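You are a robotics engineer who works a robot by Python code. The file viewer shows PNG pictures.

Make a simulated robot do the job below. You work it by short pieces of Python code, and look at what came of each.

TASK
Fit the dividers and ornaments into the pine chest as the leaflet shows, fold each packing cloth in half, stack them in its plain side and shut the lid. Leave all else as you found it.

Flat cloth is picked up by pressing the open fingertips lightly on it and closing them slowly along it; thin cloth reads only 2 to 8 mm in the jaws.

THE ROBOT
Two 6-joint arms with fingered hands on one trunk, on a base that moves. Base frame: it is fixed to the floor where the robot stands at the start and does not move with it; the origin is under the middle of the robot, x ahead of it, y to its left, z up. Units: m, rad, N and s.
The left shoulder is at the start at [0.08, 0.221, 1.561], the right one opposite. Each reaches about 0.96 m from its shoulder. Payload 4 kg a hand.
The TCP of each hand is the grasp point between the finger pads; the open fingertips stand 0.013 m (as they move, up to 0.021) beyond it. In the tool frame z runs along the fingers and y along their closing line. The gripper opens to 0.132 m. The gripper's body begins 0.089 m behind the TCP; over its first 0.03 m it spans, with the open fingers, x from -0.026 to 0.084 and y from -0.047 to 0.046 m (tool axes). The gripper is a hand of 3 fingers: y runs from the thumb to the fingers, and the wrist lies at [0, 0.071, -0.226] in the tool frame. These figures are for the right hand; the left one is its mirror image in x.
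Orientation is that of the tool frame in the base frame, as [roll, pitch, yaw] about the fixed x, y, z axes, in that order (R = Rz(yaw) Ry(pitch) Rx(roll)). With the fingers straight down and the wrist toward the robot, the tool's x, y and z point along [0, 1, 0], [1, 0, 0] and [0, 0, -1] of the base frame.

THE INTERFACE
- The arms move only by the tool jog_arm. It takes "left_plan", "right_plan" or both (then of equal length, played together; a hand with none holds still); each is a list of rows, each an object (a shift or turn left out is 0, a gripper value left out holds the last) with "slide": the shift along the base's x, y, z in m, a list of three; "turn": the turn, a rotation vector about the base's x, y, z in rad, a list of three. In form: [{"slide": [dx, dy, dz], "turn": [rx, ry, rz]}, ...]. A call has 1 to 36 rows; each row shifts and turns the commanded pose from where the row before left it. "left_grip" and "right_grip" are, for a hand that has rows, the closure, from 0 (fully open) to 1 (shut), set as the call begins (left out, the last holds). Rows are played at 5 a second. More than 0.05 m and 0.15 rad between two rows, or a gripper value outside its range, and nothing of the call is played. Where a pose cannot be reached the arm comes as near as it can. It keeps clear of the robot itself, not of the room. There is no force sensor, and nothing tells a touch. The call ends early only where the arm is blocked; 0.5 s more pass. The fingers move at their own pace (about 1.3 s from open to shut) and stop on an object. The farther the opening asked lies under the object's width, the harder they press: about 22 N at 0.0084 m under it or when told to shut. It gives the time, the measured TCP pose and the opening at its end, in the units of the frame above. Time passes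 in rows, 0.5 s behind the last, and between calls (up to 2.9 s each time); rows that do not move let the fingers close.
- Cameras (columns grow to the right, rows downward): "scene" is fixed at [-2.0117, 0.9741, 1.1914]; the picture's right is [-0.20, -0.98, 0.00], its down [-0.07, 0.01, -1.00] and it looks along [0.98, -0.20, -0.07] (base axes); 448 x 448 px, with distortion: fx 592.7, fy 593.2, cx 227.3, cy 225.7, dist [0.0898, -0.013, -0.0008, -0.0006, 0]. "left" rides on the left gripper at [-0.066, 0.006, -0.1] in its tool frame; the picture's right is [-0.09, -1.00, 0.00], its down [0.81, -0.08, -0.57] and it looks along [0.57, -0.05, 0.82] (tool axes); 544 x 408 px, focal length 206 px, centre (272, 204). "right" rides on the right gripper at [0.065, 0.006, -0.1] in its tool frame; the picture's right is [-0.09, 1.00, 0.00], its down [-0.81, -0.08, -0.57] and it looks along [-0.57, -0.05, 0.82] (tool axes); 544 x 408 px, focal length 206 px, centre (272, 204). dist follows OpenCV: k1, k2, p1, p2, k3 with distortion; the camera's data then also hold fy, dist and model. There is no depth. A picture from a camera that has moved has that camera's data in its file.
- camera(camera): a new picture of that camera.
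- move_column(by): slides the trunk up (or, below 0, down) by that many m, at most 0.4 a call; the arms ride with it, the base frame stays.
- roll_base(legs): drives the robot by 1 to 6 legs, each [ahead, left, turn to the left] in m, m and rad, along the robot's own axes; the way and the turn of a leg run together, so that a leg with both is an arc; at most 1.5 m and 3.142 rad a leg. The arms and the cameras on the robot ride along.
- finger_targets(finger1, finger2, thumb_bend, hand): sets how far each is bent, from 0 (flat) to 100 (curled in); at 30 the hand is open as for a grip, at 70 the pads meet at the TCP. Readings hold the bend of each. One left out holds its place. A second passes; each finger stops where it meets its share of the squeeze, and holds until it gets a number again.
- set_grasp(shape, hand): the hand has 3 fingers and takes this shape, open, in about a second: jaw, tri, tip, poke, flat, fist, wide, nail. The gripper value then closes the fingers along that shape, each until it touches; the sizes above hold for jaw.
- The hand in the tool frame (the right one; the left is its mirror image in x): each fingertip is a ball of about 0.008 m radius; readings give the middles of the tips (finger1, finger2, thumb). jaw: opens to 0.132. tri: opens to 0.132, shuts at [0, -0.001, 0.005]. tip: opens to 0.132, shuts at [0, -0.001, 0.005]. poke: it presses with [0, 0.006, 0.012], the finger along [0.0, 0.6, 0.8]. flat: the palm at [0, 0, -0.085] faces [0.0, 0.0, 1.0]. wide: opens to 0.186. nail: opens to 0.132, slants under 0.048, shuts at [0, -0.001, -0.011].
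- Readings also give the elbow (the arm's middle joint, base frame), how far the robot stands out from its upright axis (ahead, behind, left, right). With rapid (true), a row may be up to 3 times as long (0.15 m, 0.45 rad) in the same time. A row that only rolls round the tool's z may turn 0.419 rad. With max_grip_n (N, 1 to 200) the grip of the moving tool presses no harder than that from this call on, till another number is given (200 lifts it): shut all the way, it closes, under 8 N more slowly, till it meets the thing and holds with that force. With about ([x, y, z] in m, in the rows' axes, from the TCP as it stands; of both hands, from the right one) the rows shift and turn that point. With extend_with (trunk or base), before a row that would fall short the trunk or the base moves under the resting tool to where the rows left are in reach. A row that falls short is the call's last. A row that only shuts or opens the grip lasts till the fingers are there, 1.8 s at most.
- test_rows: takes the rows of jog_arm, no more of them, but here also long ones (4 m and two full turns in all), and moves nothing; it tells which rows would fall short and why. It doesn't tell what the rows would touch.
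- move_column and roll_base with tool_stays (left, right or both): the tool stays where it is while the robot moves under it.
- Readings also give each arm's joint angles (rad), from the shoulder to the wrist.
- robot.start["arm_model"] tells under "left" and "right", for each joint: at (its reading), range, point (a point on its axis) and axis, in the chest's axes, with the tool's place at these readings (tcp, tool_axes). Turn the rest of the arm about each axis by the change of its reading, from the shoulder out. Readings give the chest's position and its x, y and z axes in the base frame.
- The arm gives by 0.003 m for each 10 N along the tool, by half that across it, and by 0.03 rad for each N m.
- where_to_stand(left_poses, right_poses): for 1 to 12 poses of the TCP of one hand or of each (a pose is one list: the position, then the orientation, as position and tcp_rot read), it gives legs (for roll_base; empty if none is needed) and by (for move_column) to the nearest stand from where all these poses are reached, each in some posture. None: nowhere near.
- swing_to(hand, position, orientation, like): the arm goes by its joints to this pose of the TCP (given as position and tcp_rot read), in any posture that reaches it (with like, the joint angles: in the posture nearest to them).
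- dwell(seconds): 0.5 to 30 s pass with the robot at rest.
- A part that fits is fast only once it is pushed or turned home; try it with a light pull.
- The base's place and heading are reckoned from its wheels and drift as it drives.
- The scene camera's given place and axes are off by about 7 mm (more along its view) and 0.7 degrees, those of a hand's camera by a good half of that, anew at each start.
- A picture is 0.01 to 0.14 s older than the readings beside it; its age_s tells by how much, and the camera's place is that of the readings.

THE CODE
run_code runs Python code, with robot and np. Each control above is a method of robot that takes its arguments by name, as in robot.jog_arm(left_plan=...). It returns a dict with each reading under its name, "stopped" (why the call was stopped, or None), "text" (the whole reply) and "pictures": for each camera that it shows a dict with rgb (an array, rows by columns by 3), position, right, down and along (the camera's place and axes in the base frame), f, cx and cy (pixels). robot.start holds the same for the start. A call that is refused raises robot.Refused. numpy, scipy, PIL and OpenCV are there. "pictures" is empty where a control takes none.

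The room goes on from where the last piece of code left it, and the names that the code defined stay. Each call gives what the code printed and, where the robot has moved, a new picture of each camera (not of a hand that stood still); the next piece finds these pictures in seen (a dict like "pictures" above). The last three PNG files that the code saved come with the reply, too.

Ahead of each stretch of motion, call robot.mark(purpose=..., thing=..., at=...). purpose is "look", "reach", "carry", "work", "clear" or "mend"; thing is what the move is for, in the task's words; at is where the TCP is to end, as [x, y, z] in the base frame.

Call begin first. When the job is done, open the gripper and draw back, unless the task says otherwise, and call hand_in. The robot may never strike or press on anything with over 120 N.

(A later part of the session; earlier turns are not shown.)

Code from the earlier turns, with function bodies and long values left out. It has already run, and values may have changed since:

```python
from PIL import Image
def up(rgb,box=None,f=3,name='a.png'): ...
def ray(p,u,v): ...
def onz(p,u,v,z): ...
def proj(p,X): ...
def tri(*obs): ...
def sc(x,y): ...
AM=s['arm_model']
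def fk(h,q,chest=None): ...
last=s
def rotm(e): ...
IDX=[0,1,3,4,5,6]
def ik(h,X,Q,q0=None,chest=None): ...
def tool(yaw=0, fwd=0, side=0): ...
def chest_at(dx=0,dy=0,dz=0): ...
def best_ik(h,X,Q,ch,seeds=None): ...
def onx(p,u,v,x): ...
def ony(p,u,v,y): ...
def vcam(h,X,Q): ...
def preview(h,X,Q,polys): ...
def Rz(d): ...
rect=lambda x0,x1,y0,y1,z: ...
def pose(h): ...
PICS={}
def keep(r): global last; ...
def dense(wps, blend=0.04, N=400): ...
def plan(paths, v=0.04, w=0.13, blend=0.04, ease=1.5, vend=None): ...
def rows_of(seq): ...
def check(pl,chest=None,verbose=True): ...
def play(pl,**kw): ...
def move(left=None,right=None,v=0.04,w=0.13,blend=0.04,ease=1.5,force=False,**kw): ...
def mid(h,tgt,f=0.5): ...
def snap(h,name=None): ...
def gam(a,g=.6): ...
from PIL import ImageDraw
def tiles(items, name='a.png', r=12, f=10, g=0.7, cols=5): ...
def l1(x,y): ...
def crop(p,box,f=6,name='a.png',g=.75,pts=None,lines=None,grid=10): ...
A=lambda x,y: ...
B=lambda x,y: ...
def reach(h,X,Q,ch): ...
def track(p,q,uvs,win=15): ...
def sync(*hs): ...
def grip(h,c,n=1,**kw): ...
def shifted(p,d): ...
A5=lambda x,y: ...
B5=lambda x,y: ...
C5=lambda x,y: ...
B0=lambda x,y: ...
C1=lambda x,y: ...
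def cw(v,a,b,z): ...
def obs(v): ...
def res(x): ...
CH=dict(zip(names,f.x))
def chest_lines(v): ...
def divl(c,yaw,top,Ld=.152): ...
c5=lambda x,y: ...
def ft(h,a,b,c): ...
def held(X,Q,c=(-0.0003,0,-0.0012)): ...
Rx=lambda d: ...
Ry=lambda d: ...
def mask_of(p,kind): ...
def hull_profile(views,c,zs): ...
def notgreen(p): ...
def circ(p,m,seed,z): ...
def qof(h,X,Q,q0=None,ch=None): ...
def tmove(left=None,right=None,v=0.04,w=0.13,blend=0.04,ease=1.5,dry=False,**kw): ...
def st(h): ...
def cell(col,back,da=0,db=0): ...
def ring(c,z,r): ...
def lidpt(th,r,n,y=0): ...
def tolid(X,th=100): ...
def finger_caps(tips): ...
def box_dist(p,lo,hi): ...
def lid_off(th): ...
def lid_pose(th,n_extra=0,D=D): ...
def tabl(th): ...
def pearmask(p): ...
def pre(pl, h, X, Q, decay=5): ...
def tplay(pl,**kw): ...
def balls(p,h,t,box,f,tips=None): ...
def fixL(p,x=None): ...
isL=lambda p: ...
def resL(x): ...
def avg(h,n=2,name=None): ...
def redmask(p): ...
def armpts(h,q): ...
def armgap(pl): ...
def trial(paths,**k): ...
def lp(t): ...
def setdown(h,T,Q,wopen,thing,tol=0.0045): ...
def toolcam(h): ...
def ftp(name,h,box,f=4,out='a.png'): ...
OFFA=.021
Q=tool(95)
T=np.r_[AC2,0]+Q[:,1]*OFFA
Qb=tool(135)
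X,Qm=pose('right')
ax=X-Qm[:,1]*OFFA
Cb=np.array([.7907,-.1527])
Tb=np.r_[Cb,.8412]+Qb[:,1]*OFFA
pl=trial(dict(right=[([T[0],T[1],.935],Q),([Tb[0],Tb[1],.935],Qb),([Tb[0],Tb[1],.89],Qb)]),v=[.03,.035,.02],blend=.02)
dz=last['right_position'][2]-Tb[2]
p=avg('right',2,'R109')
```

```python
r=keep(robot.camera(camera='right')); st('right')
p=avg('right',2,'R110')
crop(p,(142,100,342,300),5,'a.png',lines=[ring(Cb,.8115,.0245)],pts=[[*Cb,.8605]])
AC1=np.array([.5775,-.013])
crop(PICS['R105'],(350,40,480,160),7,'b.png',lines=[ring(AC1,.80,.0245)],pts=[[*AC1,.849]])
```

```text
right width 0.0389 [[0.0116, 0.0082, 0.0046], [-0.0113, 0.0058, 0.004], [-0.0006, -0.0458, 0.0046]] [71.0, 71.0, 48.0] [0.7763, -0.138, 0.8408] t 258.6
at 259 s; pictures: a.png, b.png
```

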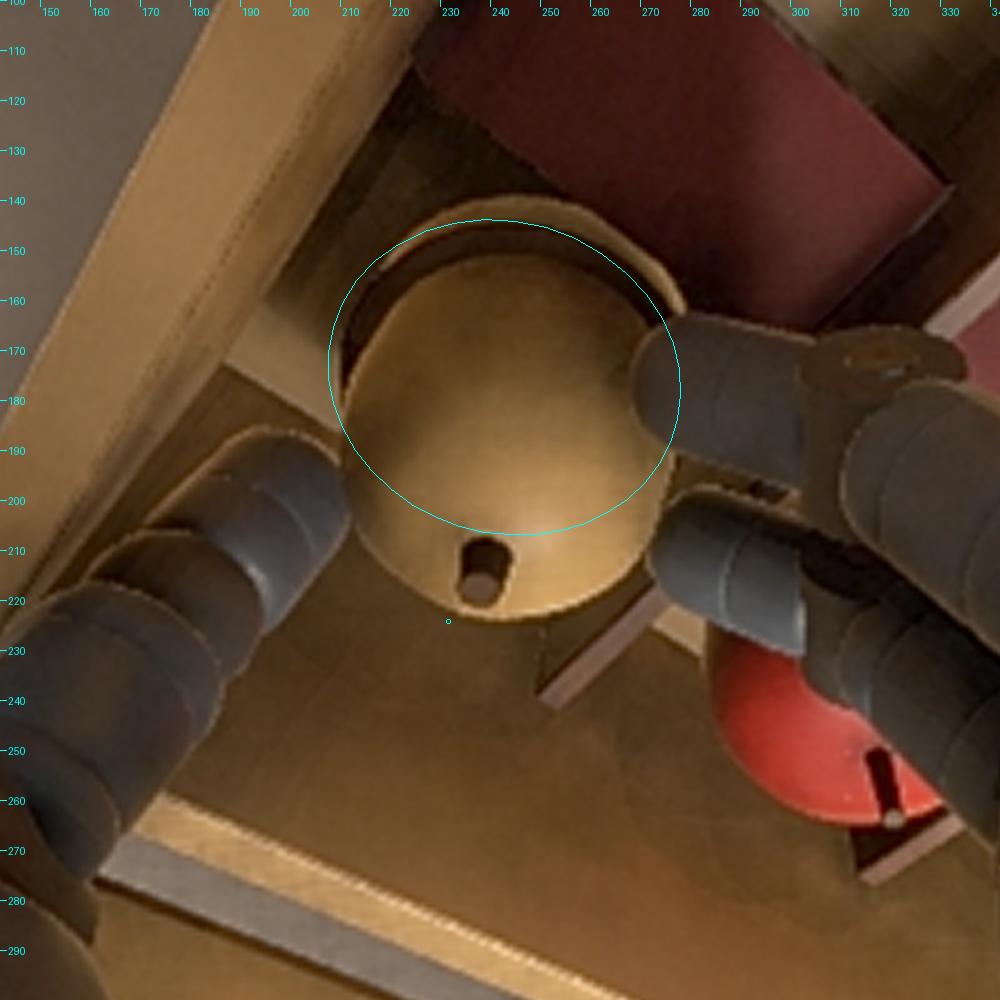

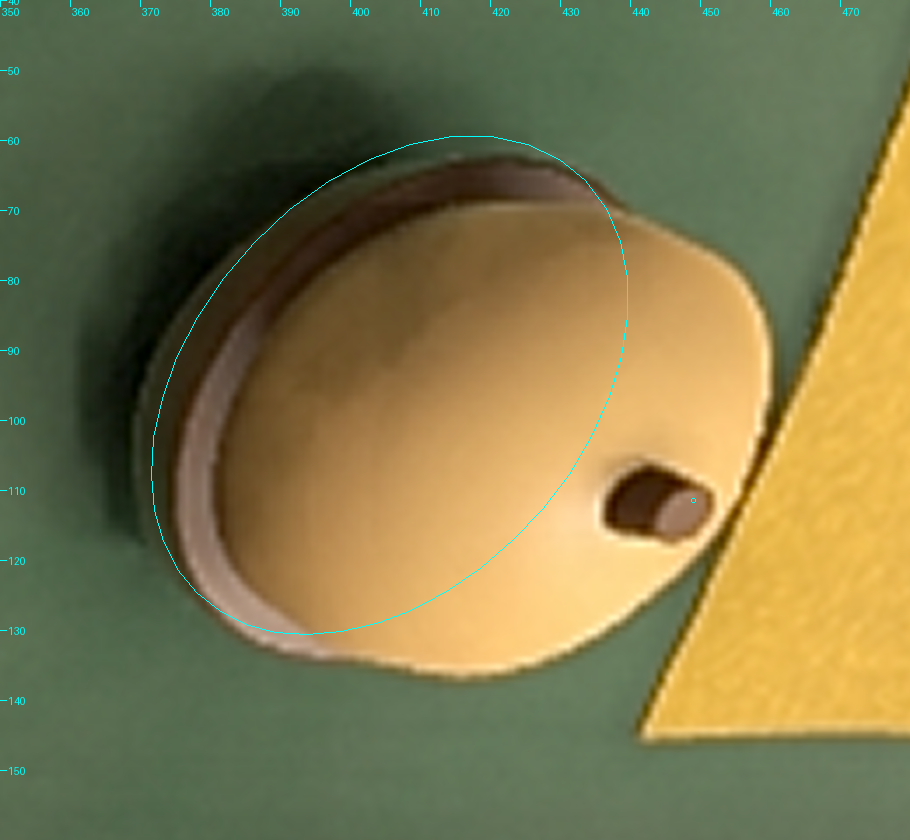

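```python
move(right=[(Tb+[0,0,.014],Qb)],v=.005,blend=0,ease=1); st('right')
p=avg('right',2,'R111')
crop(p,(142,100,342,300),5,'a.png',lines=[ring(Cb,.8115,.0245)],pts=[[*Cb,.8605]])
```

```text
right 4 rows, worst ik 0.0 min [ 0.08  0.1   1.37 -0.53 -1.01 -2.28] max [ 0.08  0.11  1.42 -0.51 -0.97 -2.25]
right at [ 0.7756 -0.1382  0.854 ] err mm [-0.3 -0.3 -0.5] rot err [-0.004  0.002  0.   ] w 0.0423
right width 0.0423 [[0.0117, 0.0076, 0.0042], [-0.0114, 0.0079, 0.005], [-0.0004, -0.0479, 0.0052]] [70.0, 70.0, 45.0] [0.7756, -0.1382, 0.854] t 260.3
at 260 s; pictures: scene, right, a.png
```

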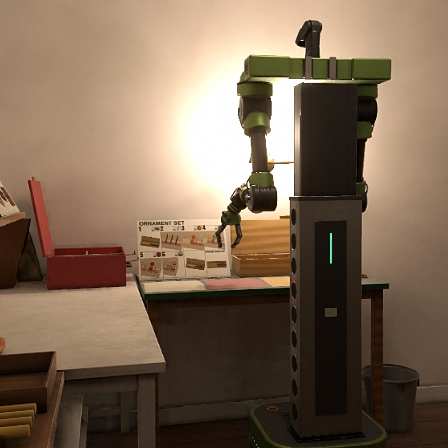

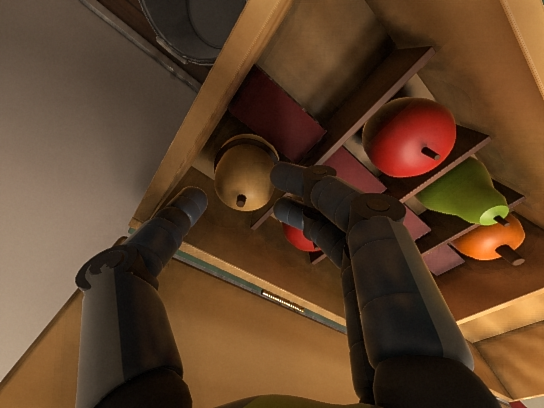

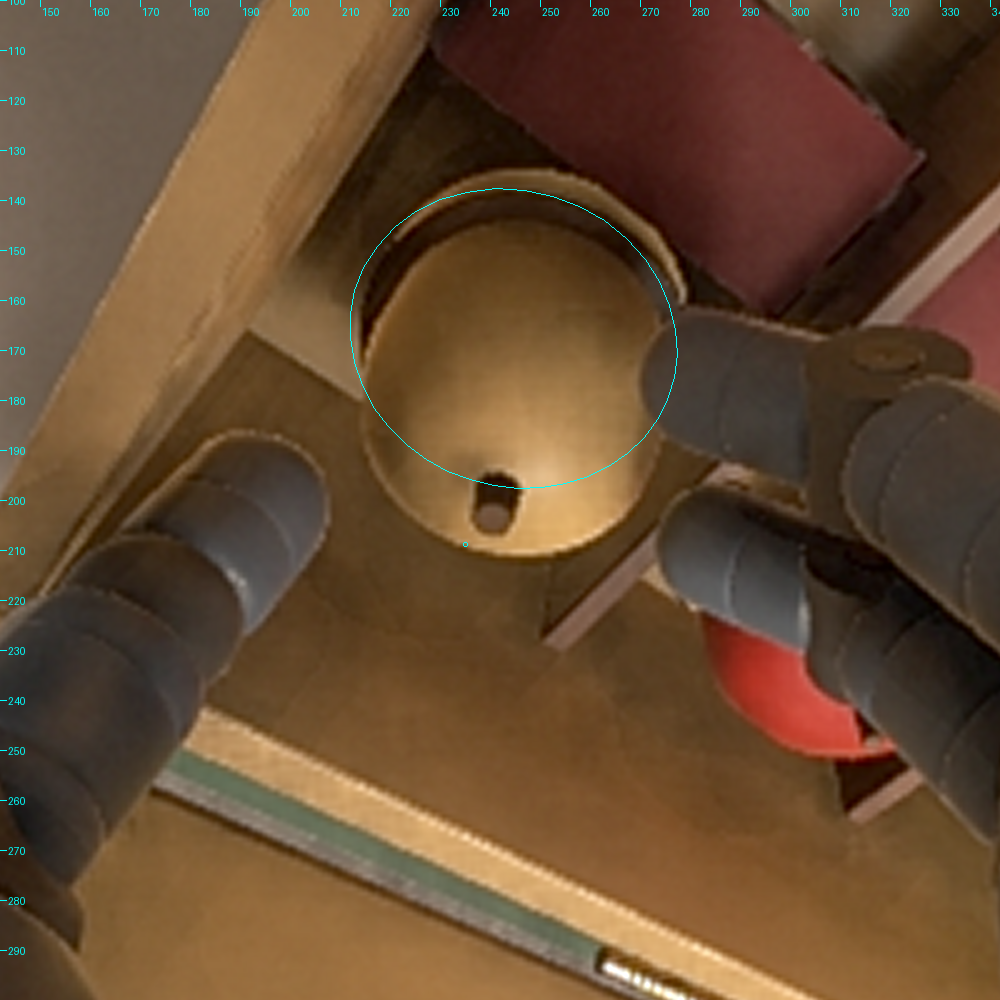

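```python
AC1=np.array([.5785,-.0135])
Q=tool(95); T=np.r_[AC1,0]+Q[:,1]*OFFA; T[2]=.8295; print(T)
robot.mark(purpose='reach',thing='acorn ornament',at=T.tolist())
pl=trial(dict(right=[([Tb[0],Tb[1],.905],Qb),([T[0],T[1],.905],Q),([T[0],T[1],.872],Q)]),v=[.025,.045,.03],blend=.02)
print(np.array([x for x,q in pl['right']]).round(3), armgap(pl))
play(pl)
ft('right',69,69,42)
p=avg('right',2,'R112')
crop(p,(142,60,342,260),5,'a.png',lines=[ring(AC1,.80,.0245)],pts=[[*AC1,.849]])
```

```text
[0.5767 0.0074 0.8295]
right 10 rows, worst ik 0.0 min [-0.47 -0.25  1.42 -0.7  -1.86 -2.33] max [ 0.08  0.1   1.91 -0.49 -1.01 -1.28]
in reach
[[ 0.776 -0.138  0.854]
 [ 0.776 -0.138  0.863]
 [ 0.776 -0.138  0.885]
 [ 0.763 -0.128  0.905]
 [ 0.727 -0.102  0.905]
 [ 0.692 -0.076  0.905]
 [ 0.656 -0.05   0.905]
 [ 0.62  -0.025  0.905]
 [ 0.586  0.001  0.904]
 [ 0.577  0.007  0.882]
 [ 0.577  0.007  0.872]] 0.312
right at [0.5764 0.0068 0.8727] err mm [-0.3 -0.6  0.7] rot err [-0.006  0.002  0.   ] w 0.0429
right width 0.0513 [[0.0116, 0.0103, 0.0052], [-0.0117, 0.0099, 0.005], [-0.0002, -0.055, 0.0041]] [69.0, 69.0, 42.0] [0.5761, 0.007, 0.8726]
at 264 s; pictures: scene, right, a.png
```

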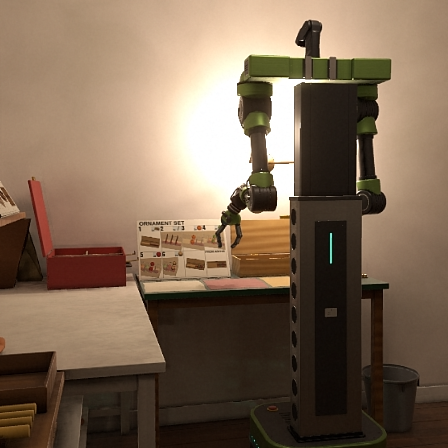

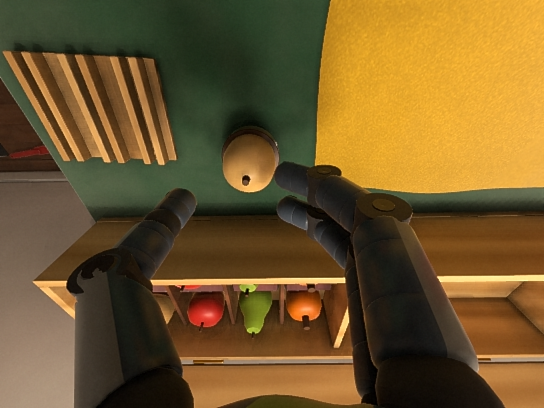

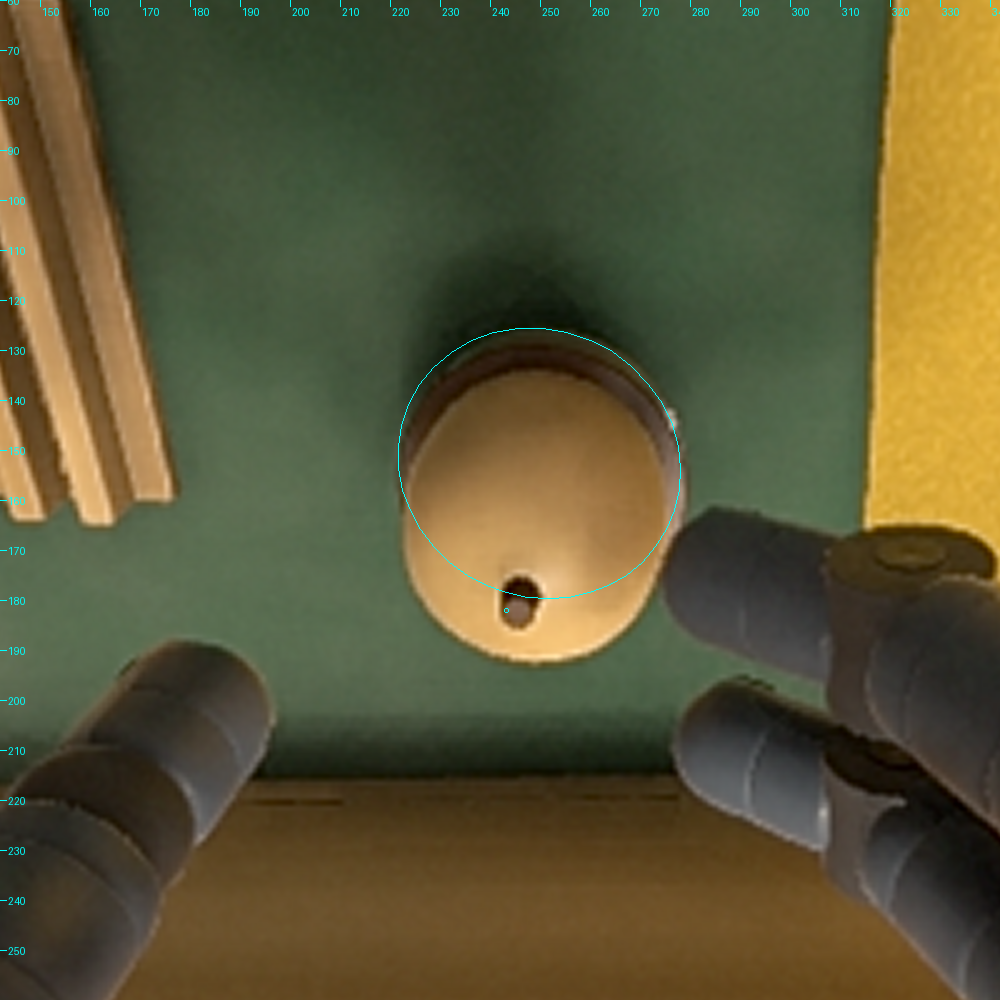

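```python
AC1=onz(PICS['R112'],245.5,182.5,.849)[:2]; print(AC1)
T=np.r_[AC1,0]+Q[:,1]*OFFA+[.0004,.0006,0]; T[2]=.829
move(right=[(T,Q)],v=.016,blend=0)
ft('right',77,77,51)
Qf=tool(52); Cf=np.array([.7035,-.1535]); Tf=np.r_[Cf,.8402]+Qf[:,1]*OFFA
robot.mark(purpose='carry',thing='acorn ornament',at=Tf.tolist())
move(right=[(T+[0,0,.025],Q)],v=.012,blend=0,ease=1)
st('right')
p=avg('right',2,'R113'); X,Qm=pose('right'); ax=X-Qm[:,1]*OFFA
crop(p,(142,100,342,300),5,'a.png',lines=[ring(ax[:2],X[2]-.029,.0245)],pts=[[*ax[:2],X[2]+.02]])
pl=trial(dict(right=[([T[0]+.01,T[1]-.02,.93],Q),([Tf[0],Tf[1],.93],Qf),([Tf[0],Tf[1],.89],Qf)]),v=[.03,.035,.02],blend=.02)
if pl: print(np.array([x for x,q in pl['right']]).round(3))
```

```text
[ 0.5787 -0.012 ]
right 5 rows, worst ik 0.0 min [-0.48 -0.24  1.67 -0.66 -1.82 -1.28] max [-0.47 -0.22  1.82 -0.64 -1.73 -1.2 ]
right at [0.578  0.0089 0.8291] err mm [ 0.7 -0.6  0.1] rot err [-0.004  0.002  0.   ] w 0.0513
right width 0.0358 [[0.0121, 0.0043, 0.0031], [-0.0115, 0.003, 0.0018], [0.0005, -0.0457, 0.0038]] [72.0, 73.0, 48.0] [0.5778, 0.0088, 0.829]
right 4 rows, worst ik 0.0 min [-0.48 -0.23  1.67 -0.65 -1.78 -1.24] max [-0.48 -0.22  1.76 -0.64 -1.73 -1.2 ]
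right at [0.5781 0.0092 0.8538] err mm [ 0.8 -0.3 -0.2] rot err [-0.004  0.002  0.001] w 0.0358
right width 0.0358 [[0.0114, 0.0043, 0.0013], [-0.0115, 0.003, 0.0018], [0.0005, -0.0457, 0.0038]] [72.0, 73.0, 47.0] [0.5781, 0.0092, 0.8538] t 267.5
right 12 rows, worst ik 0.0341 min [-0.48 -0.24  1.4  -0.7  -1.92 -1.44] max [ 0.08  0.17  1.96 -0.61 -1.78 -1.1 ]
['right hand would fall short: row 8, 9 (row 8: joint 5 at its end (1 is at the shoulder); short by 0.009 m and 0.052 rad; another posture of the arm reaches the last pose; with extend_with the robot looks for a place from which the rows are in reach)']
at 268 s; pictures: scene, right, a.png
```

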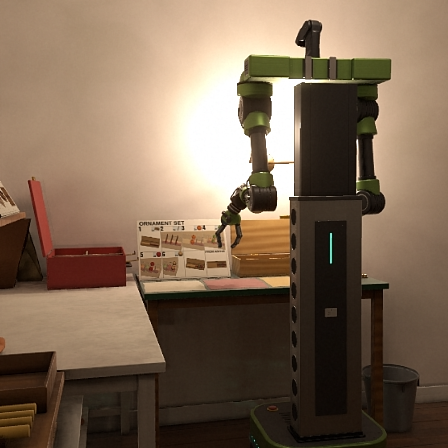

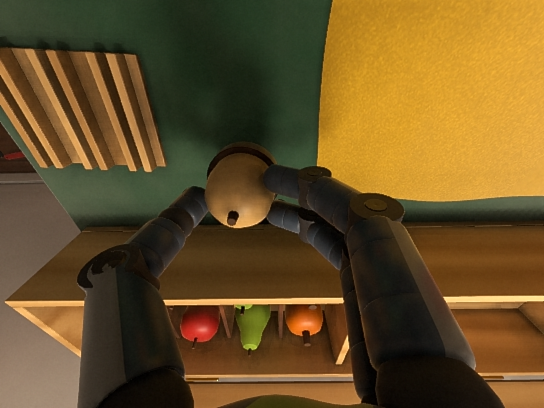

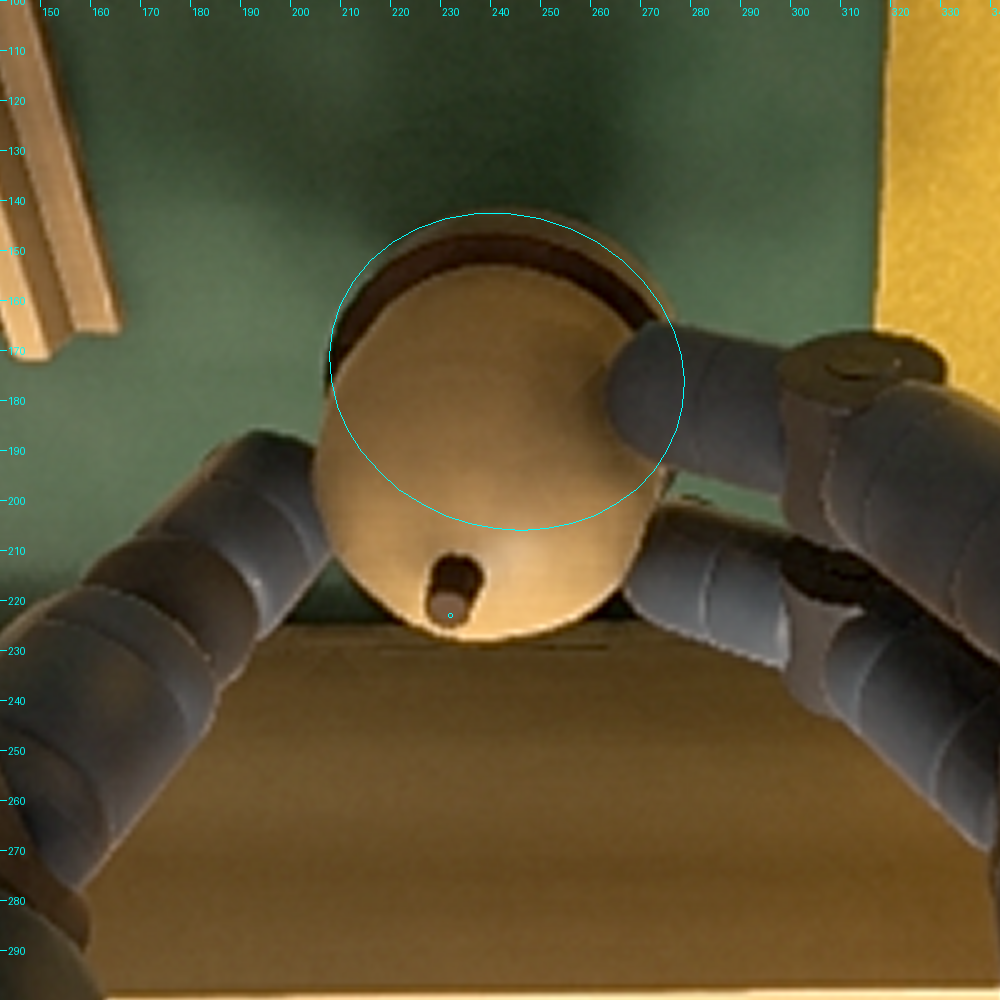

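```python
def TA(yaw,z,c=Cf): 
    Qy=tool(yaw); return (np.r_[c,z]+Qy[:,1]*OFFA,Qy)
pl=trial(dict(right=[([T[0]+.015,T[1]-.02,.928],tool(100)),TA(76,.928),TA(54,.885)]),v=[.03,.035,.016],blend=.015)
print(np.array([x for x,q in pl['right']]).round(3))
play(pl); st('right')
p=avg('right',2,'R114')
crop(p,(92,40,392,340),3.4,'a.png',lines=chest_lines(CH)+[ring(Cf,.7915,.0245),[cw(CH,CH['W'],0,.867),cw(CH,0,0,.867)]])
```

```text
right 12 rows, worst ik 0.0045 min [-0.48 -0.24  1.4  -0.71 -1.92 -1.55] max [ 0.06  0.17  1.95 -0.62 -1.78 -1.12]
in reach
[[ 0.577  0.01   0.854]
 [ 0.579  0.007  0.863]
 [ 0.584  0.     0.889]
 [ 0.59  -0.007  0.916]
 [ 0.609 -0.028  0.928]
 [ 0.632 -0.052  0.928]
 [ 0.655 -0.077  0.928]
 [ 0.679 -0.102  0.928]
 [ 0.702 -0.126  0.927]
 [ 0.71  -0.134  0.917]
 [ 0.713 -0.135  0.903]
 [ 0.715 -0.136  0.89 ]
 [ 0.716 -0.137  0.885]]
right at [ 0.7165 -0.1369  0.8841] err mm [ 0.7 -0.4 -0.9] rot err [-0.003  0.002  0.002] w 0.0358
right width 0.0358 [[0.0114, 0.0043, 0.0013], [-0.0115, 0.003, 0.0018], [-0.0003, -0.0458, 0.0052]] [72.0, 73.0, 47.0] [0.7165, -0.1369, 0.8841] t 270.4
at 270 s; pictures: scene, right, a.png
```

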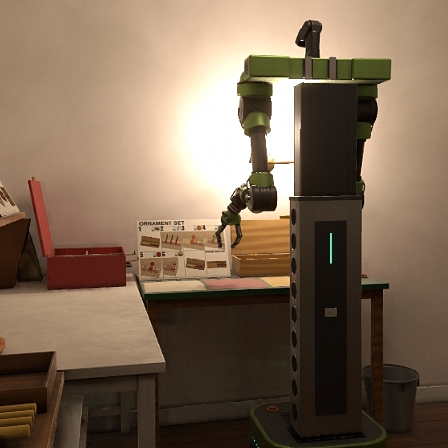

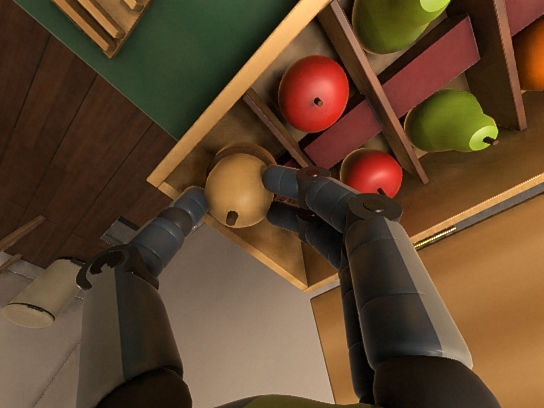

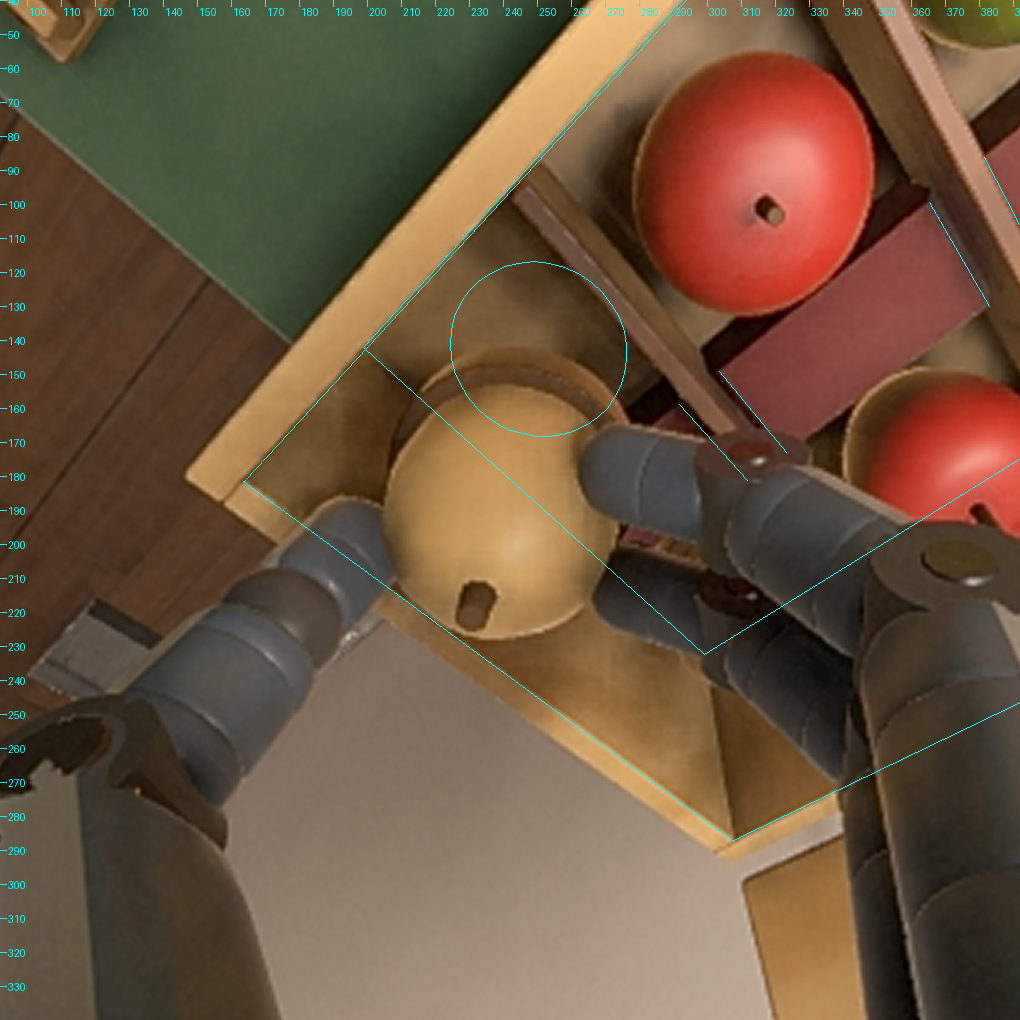

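```python
Tf,Qf=TA(48,.8398)
move(right=[TA(48,.852),(Tf,Qf)],v=[.015,.006],blend=0,ease=1)
dz=last['right_position'][2]-Tf[2]
assert dz<.004
robot.mark(purpose='clear',thing='acorn ornament',at=(Tf+[0,0,.07]).tolist())
ft('right',69.5,69.5,46)
move(right=[(Tf+[0,0,.016],Qf)],v=.006,blend=0,ease=1); st('right')
p=avg('right',2,'R115')
crop(p,(142,100,342,300),5,'a.png',lines=[ring(Cf,.8115,.0245)],pts=[[*Cf,.8605]])
```

```text
right 6 rows, worst ik 0.0049 min [ 0.06  0.17  1.22 -0.62 -1.92 -1.12] max [ 0.07  0.22  1.41 -0.56 -1.87 -0.96]
Traceback (most recent call last):
  File "code112", line 2, in <module>
    move(right=[TA(48,.852),(Tf,Qf)],v=[.015,.006],blend=0,ease=1)
    ~~~~^^^^^^^^^^^^^^^^^^^^^^^^^^^^^^^^^^^^^^^^^^^^^^^^^^^^^^^^^^
  File "code7", line 65, in move
    if not check(pl) and not force: raise Exception('not reachable by my model')
                                    ^^^^^^^^^^^^^^^^^^^^^^^^^^^^^^^^^^^^^^^^^^^^
Exception: not reachable by my model
at 270 s; pictures: none, as the robot has not moved
```

```python
Tf,Qf=TA(50,.8398)
pl=trial(dict(right=[TA(52,.852),(Tf,Qf)]),v=[.015,.006],blend=0,ease=1)
play(pl)
dz=last['right_position'][2]-Tf[2]
assert dz<.004
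robot.mark(purpose='clear',thing='acorn ornament',at=(Tf+[0,0,.07]).tolist())
ft('right',69.5,69.5,46)
pl=trial(dict(right=[TA(51,.856)]),v=.006,blend=0,ease=1); play(pl); st('right')
p=avg('right',2,'R115')
crop(p,(142,100,342,300),5,'a.png',lines=[ring(Cf,.8115,.0245)],pts=[[*Cf,.8605]])
```

```text
right 6 rows, worst ik 0.0049 min [ 0.06  0.17  1.23 -0.62 -1.92 -1.12] max [ 0.07  0.21  1.41 -0.57 -1.85 -0.98]
in reach
right at [ 0.7177 -0.1366  0.8399] err mm [0.7 0.8 0.1] rot err [-0.004  0.004 -0.003] w 0.0358
right width 0.0421 [[0.0113, 0.0086, 0.0056], [-0.0123, 0.0083, 0.0039], [0.0005, -0.0471, 0.0038]] [70.0, 70.0, 47.0] [0.7178, -0.1361, 0.8404]
right 4 rows, worst ik 0.0 min [ 0.07  0.2   1.23 -0.58 -1.89 -1.03] max [ 0.07  0.21  1.29 -0.57 -1.85 -0.99]
in reach
right at [ 0.7173 -0.138   0.8554] err mm [ 0.6 -0.8 -0.6] rot err [ 0.001  0.002 -0.004] w 0.0424
right width 0.0424 [[0.0113, 0.0086, 0.0056], [-0.0123, 0.0083, 0.0039], [-0.0001, -0.047, 0.0062]] [69.0, 70.0, 42.0] [0.7173, -0.138, 0.8554] t 274.8
at 275 s; pictures: scene, right, a.png
```

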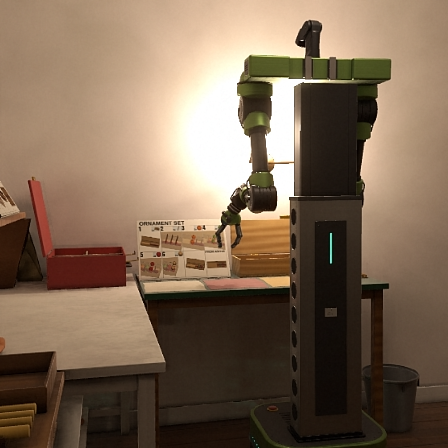

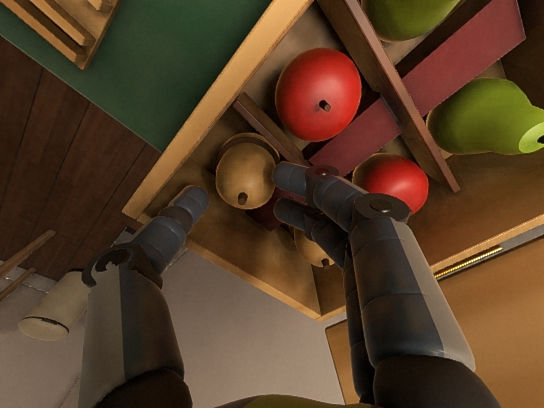

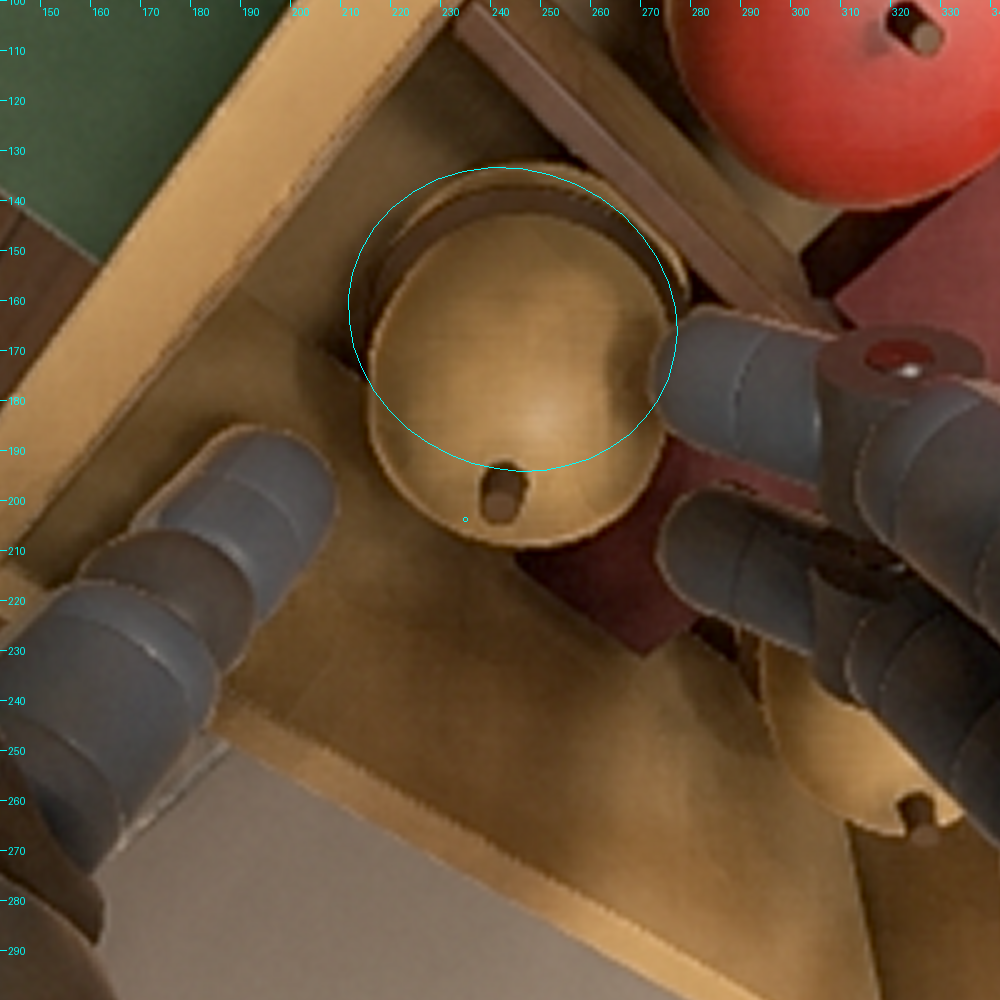

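```python
for k in ['L0','L1','L2','L34','L45','L52','L53','L60','L100']:
    p=PICS[k]; print(k,np.round(p['position'],3),np.round(p['along'],2))
ims=[crop(PICS[k],(0,0,544,408),1,None,grid=100) for k in ['L1','L2','L45','L52','L53','L60']]
im=Image.new('RGB',(544*2,408*3))
for i,t in enumerate(ims): im.paste(t,(544*(i%2),408*(i//2)))
im.save('a.png')
crop(PICS['S100'],(10,160,250,330),4.5,'b.png',grid=20)
```

```text
L0 [0.686 0.156 1.122] [ 0.34  0.57 -0.74]
L1 [0.499 0.495 1.032] [ 0.84  0.24 -0.49]
L2 [0.494 0.495 1.033] [ 0.84  0.24 -0.49]
L34 [0.716 0.317 1.051] [ 0.57 -0.05 -0.82]
L45 [0.816 0.165 0.979] [ 0.55 -0.07 -0.83]
L52 [0.716 0.087 0.937] [ 0.46 -0.41 -0.79]
L53 [0.487 0.465 1.049] [ 0.53 -0.2  -0.83]
L60 [0.488 0.465 1.049] [ 0.53 -0.2  -0.83]
L100 [0.488 0.465 1.049] [ 0.53 -0.2  -0.83]
at 275 s; pictures: a.png, b.png
```

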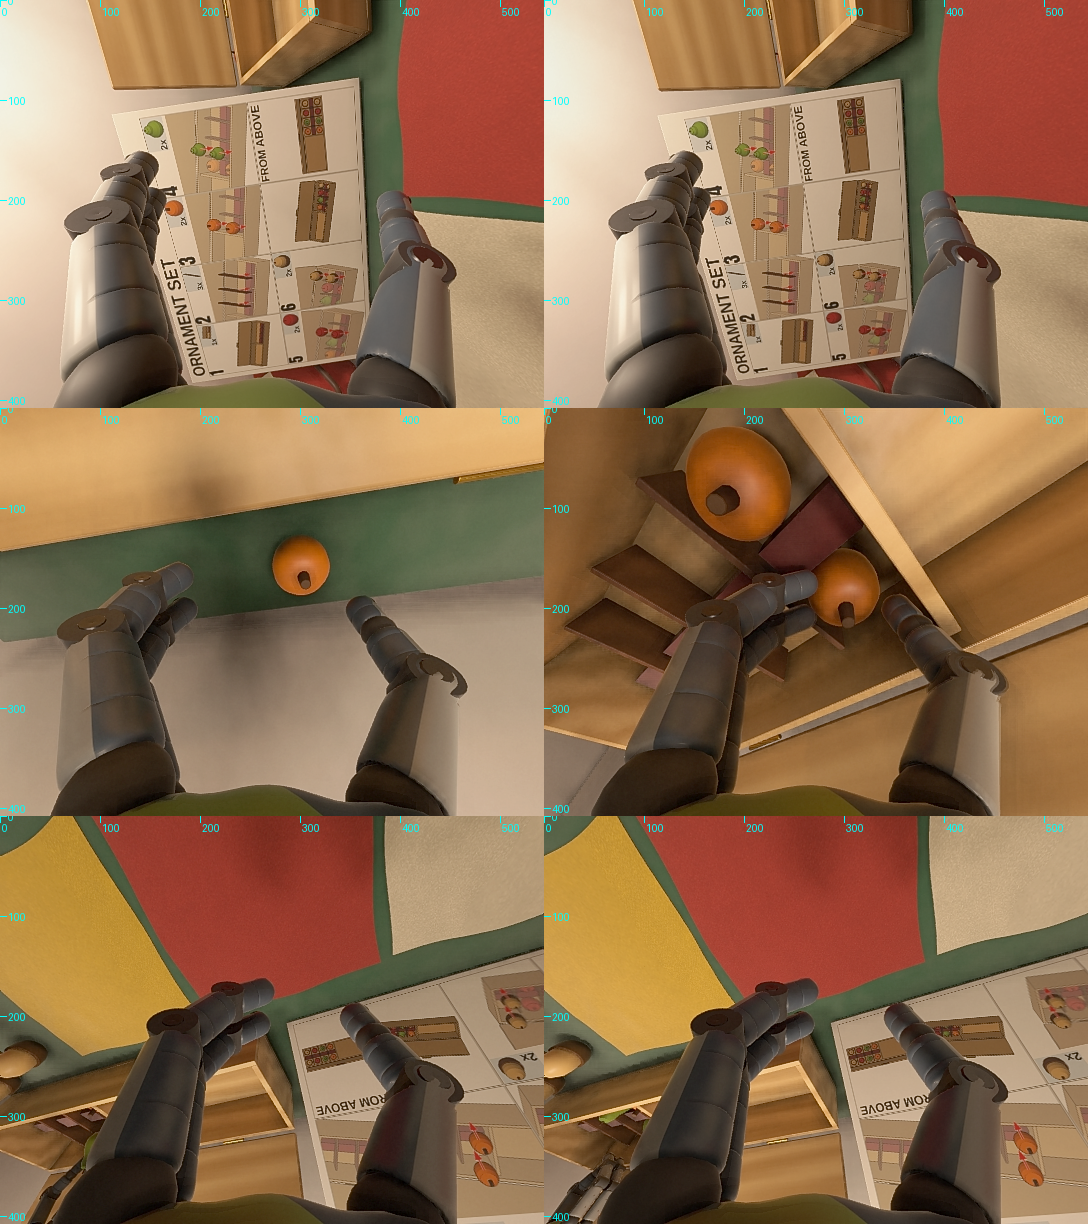

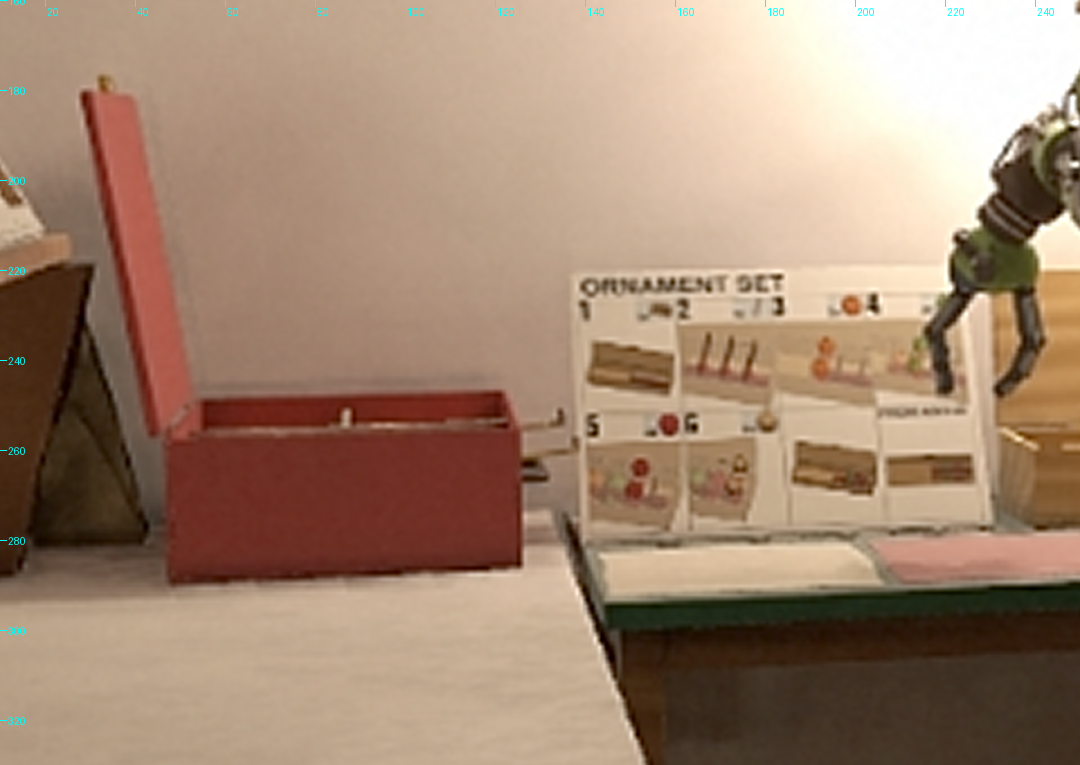

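```python
import cv2
def topdown(p,box=(.30,.86,-.05,.92),z=.781,res=.001):
    x0,x1,y0,y1=box
    xs=np.arange(x1,x0,-res); ys=np.arange(y1,y0,-res)
    Yg,Xg=np.meshgrid(ys,xs); P=np.stack([Xg,Yg,np.full_like(Xg,z)],-1).reshape(-1,3)
    ok=((P-p['position'])@np.array(p['along']))>.02
    uv=proj(p,P); uv[~ok]=-10
    m=uv.reshape(len(xs),len(ys),2).astype(np.float32)-.5
    return cv2.remap(np.asarray(p['rgb']).astype(np.uint8),m[...,0],m[...,1],cv2.INTER_CUBIC)
def tdshow(ims,box,res=.001,name='a.png',step=.05,lines=None,g=.8):
    x0,x1,y0,y1=box
    t=Image.fromarray(gam(ims,g)); d=ImageDraw.Draw(t)
    for x in np.arange(np.ceil(x0/step)*step,x1,step):
        v=(x1-x)/res; d.line([(0,v),(8,v)],fill=(0,255,255)); d.text((10,v-5),f'{x:.2f}',fill=(0,255,255))
        for y in np.arange(np.ceil(y0/step)*step,y1,step):
            u=(y1-y)/res; d.line([(u-2,v),(u+2,v)],fill=(0,255,255)); d.line([(u,v-2),(u,v+2)],fill=(0,255,255))
    for y in np.arange(np.ceil(y0/step)*step,y1,step):
        u=(y1-y)/res; d.text((u-10,2),f'{y:.2f}',fill=(0,255,255))
    for l in lines or []: d.line([((y1-q[1])/res,(x1-q[0])/res) for q in l],fill=(255,0,255))
    if name: t.save(name)
    return t
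box=(.30,.70,-.02,.92)
ims=[tdshow(topdown(PICS[k],box),box,name=None) for k in ['L100','R101','L1']]
im=Image.new('RGB',(ims[0].width,ims[0].height*3))
for i,t in enumerate(ims): im.paste(t,(0,t.height*i))
im.save('a.png')
S=PICS['S100']
for nm,u,v in [('box FR bottom',126,286),('box FL bottom',47.3,289),('white NL',144.5,293.5),('white NR',206,291),('white FL',142,282.5),('table NL',145,294),('wt far right',133.5,273.5)]:
    print(nm,[onz(S,u,v,z).round(3) for z in(.76,.78)])
for k in PICS:
    p=PICS[k]
    if k[0]!='S' and p['position'][0]<.62 and p['position'][1]>0: print(k,np.round(p['position'],2),np.round(p['along'],2))
```

```text
box FR bottom [array([0.561, 0.897, 0.76 ]), array([0.442, 0.901, 0.78 ])]
box FL bottom [array([0.559, 1.219, 0.76 ]), array([0.439, 1.207, 0.78 ])]
white NL [array([0.365, 0.831, 0.76 ]), array([0.255, 0.837, 0.78 ])]
white NR [array([0.37 , 0.581, 0.76 ]), array([0.259, 0.599, 0.78 ])]
white FL [array([0.64 , 0.825, 0.76 ]), array([0.517, 0.832, 0.78 ])]
table NL [array([0.354, 0.83 , 0.76 ]), array([0.244, 0.836, 0.78 ])]
wt far right [array([0.922, 0.85 , 0.76 ]), array([0.786, 0.856, 0.78 ])]
L1 [0.5  0.49 1.03] [ 0.84  0.24 -0.49]
L2 [0.49 0.5  1.03] [ 0.84  0.24 -0.49]
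R22 [0.51 0.01 0.98] [-0.52 -0.24 -0.82]
R23 [0.51 0.01 0.92] [-0.53 -0.24 -0.82]
R24 [0.51 0.01 0.92] [-0.53 -0.24 -0.82]
R25 [0.51 0.01 0.92] [-0.52 -0.24 -0.82]
R26 [0.51 0.01 0.94] [-0.52 -0.24 -0.82]
R32 [0.56 0.15 0.97] [ 0.73 -0.52 -0.45]
R33 [0.56 0.15 0.92] [ 0.75 -0.54 -0.38]
L37 [0.44 0.08 0.92] [-0.14 -0.54 -0.83]
L38 [0.44 0.08 0.92] [-0.14 -0.55 -0.83]
R49 [0.53 0.15 0.92] [ 0.75 -0.54 -0.38]
L53 [0.49 0.47 1.05] [ 0.53 -0.2  -0.83]
L60 [0.49 0.46 1.05] [ 0.53 -0.2  -0.83]
L100 [0.49 0.46 1.05] [ 0.53 -0.2  -0.83]
R112 [0.51 0.01 0.97] [ 0.57 -0.01 -0.82]
R113 [0.51 0.01 0.95] [ 0.57 -0.01 -0.82]
at 275 s; pictures: a.png
```

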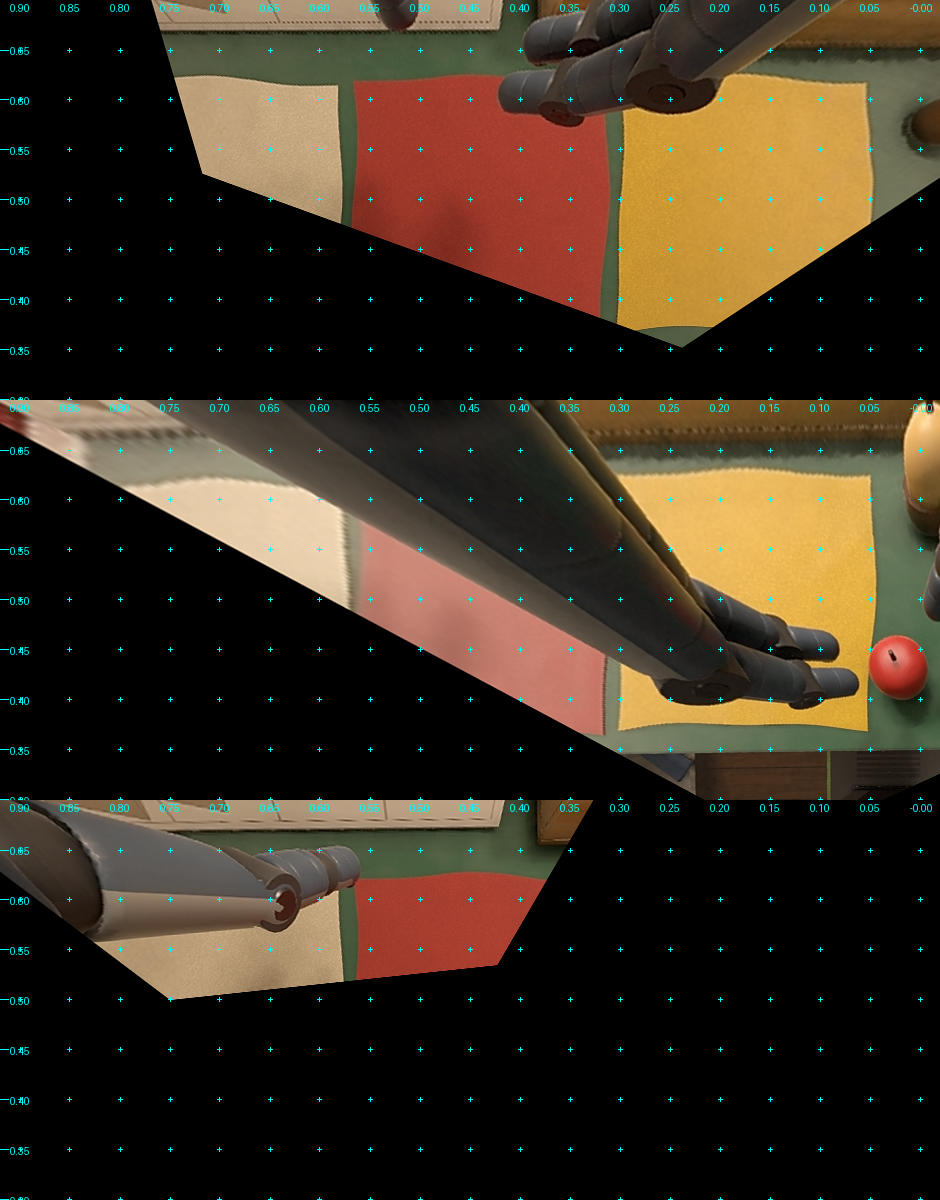

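```python
print(np.round(AM['right']['range'],2).tolist()); print(np.round(AM['left']['range'],2).tolist())
SEED={'right':np.array([-.5,0,0,1.7,-.4,-1.0,-2.3]),'left':np.array([.5,0,0,1.7,.4,-1.0,2.3])}
print(last['left_joint angles'],last['right_joint angles'])
def fpts(h,q,ch):
    X,Q,p=fk(h,q,ch); c=[p[1],p[2],p[3],p[4],p[5],p[6],X+Q@[0,0,-.11],X]
    return np.concatenate([np.linspace(a,b,6) for a,b in zip(c[:-1],c[1:])]+[[X+Q@[.07*(1 if h=='right' else -1),0,-.1]]])
def both(XL,QL,XR,QR,ch,lab=''):
    ql0=np.array(last['left_joint angles']); 
    ql,el=ik('left',np.array(XL,float),QL,np.array([0,0,0,1.7,-.4,-1.0,-2.3]),ch); qr,er=ik('right',np.array(XR,float),QR,SEED['right'],ch)
    a,b=fpts('left',ql,ch),fpts('right',qr,ch)
    print(lab,'L',ql[IDX].round(2),round(el,3),'R',qr[IDX].round(2),round(er,3),'gap',np.linalg.norm(a[:,None]-b[None],axis=2).min().round(3))
for bx,dz in((.10,-.055),(.15,-.055),(.10,-.12)):
    ch=chest_at(bx,.175,dz); print('base',bx,dz)
    for x,z,yw,fw in((.60,.792,160,0),(.5,.90,160,0),(.39,.80,160,0),(.39,.80,160,25),(.68,1.0,160,10),(.79,.81,160,25)):
        both([x,.265,z],tool(-yw,fw),[x,.085,z],tool(yw,fw),ch,f'{x} {z} {yw} {fw}')
```

```text
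[[-1.87, 1.87], [-1.15, 2.16], [0.0, 0.0], [0.03, 2.57], [-2.86, 2.86], [-1.92, 1.92], [-3.0, 3.0]]
[[-1.87, 1.87], [-1.15, 2.16], [0.0, 0.0], [0.03, 2.57], [-2.86, 2.86], [-1.92, 1.92], [-3.0, 3.0]]
[-0.047, -0.485, 0.0, 2.211, -0.635, -1.449, -1.97] [0.066, 0.188, 0.0, 1.311, -0.585, -1.894, -1.031]
base 0.1 -0.055
0.6 0.792 160 0 L [-0.42  0.06  1.27 -0.61 -0.89 -2.09] 0.0 R [-0.42  0.06  1.27 -0.61 -0.89 -2.09] 0.0 gap 0.132
0.5 0.9 160 0 L [-0.55 -0.23  1.89 -0.56 -1.24 -2.17] 0.0 R [-0.55 -0.23  1.89 -0.56 -1.24 -2.17] 0.0 gap 0.132
0.39 0.8 160 0 L [-0.83 -0.4   1.73 -0.71 -1.13 -1.71] 0.0 R [-0.83 -0.4   1.73 -0.71 -1.13 -1.71] 0.0 gap 0.132
0.39 0.8 160 25 L [-1.25 -0.46  1.6  -1.18 -1.32 -1.05] 0.0 R [-1.24 -0.46  1.6  -1.18 -1.32 -1.05] 0.0 gap 0.132
0.68 1.0 160 10 L [-0.37  0.13  1.76 -0.53 -1.2  -2.38] 0.0 R [-0.37  0.13  1.76 -0.53 -1.2  -2.38] 0.0 gap 0.132
0.79 0.81 160 25 L [-0.33  0.46  0.6  -1.54 -0.51 -1.17] 0.0 R [-0.33  0.46  0.6  -1.54 -0.51 -1.17] 0.0 gap 0.132
base 0.15 -0.055
0.6 0.792 160 0 L [-0.48 -0.06  1.41 -0.62 -0.94 -2.05] 0.0 R [-0.47 -0.06  1.41 -0.62 -0.94 -2.05] 0.0 gap 0.132
0.5 0.9 160 0 L [-0.65 -0.34  1.98 -0.6  -1.28 -2.07] 0.0 R [-0.65 -0.34  1.98 -0.6  -1.28 -2.07] 0.0 gap 0.132
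0.39 0.8 160 0 L [-1.04 -0.48  1.77 -0.73 -1.24 -1.53] 0.0 R [-1.04 -0.48  1.77 -0.73 -1.24 -1.53] 0.0 gap 0.132
0.39 0.8 160 25 L [-1.56 -0.48  1.61 -1.06 -1.57 -0.92] 0.0 R [-1.56 -0.48  1.61 -1.06 -1.57 -0.92] 0.0 gap 0.132
0.68 1.0 160 10 L [-0.42  0.01  1.9  -0.55 -1.24 -2.35] 0.0 R [-0.42  0.01  1.9  -0.55 -1.24 -2.35] 0.0 gap 0.132
0.79 0.81 160 25 L [-0.37  0.25  0.92 -1.34 -0.56 -1.38] 0.0 R [-0.37  0.25  0.92 -1.34 -0.56 -1.38] 0.0 gap 0.132
base 0.1 -0.12
0.6 0.792 160 0 L [-0.42  0.02  1.52 -0.53 -1.06 -2.23] 0.0 R [-0.41  0.02  1.52 -0.53 -1.06 -2.23] 0.0 gap 0.132
0.5 0.9 160 0 L [-0.55 -0.22  2.07 -0.53 -1.4  -2.27] 0.0 R [-0.55 -0.22  2.07 -0.53 -1.4  -2.27] 0.0 gap 0.132
0.39 0.8 160 0 L [-0.83 -0.45  1.95 -0.67 -1.27 -1.84] 0.0 R [-0.83 -0.45  1.95 -0.67 -1.27 -1.84] 0.0 gap 0.132
0.39 0.8 160 25 L [-1.24 -0.53  1.85 -1.14 -1.39 -1.21] 0.0 R [-1.24 -0.53  1.85 -1.14 -1.39 -1.22] 0.0 gap 0.132
0.68 1.0 160 10 L [-0.37  0.18  1.89 -0.5  -1.36 -2.47] 0.0 R [-0.37  0.18  1.89 -0.5  -1.36 -2.47] 0.0 gap 0.132
0.79 0.81 160 25 L [-0.33  0.32  1.03 -1.07 -0.59 -1.71] 0.0 R [-0.33  0.32  1.03 -1.07 -0.59 -1.71] 0.0 gap 0.132
at 275 s; pictures: none, as the robot has not moved
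```

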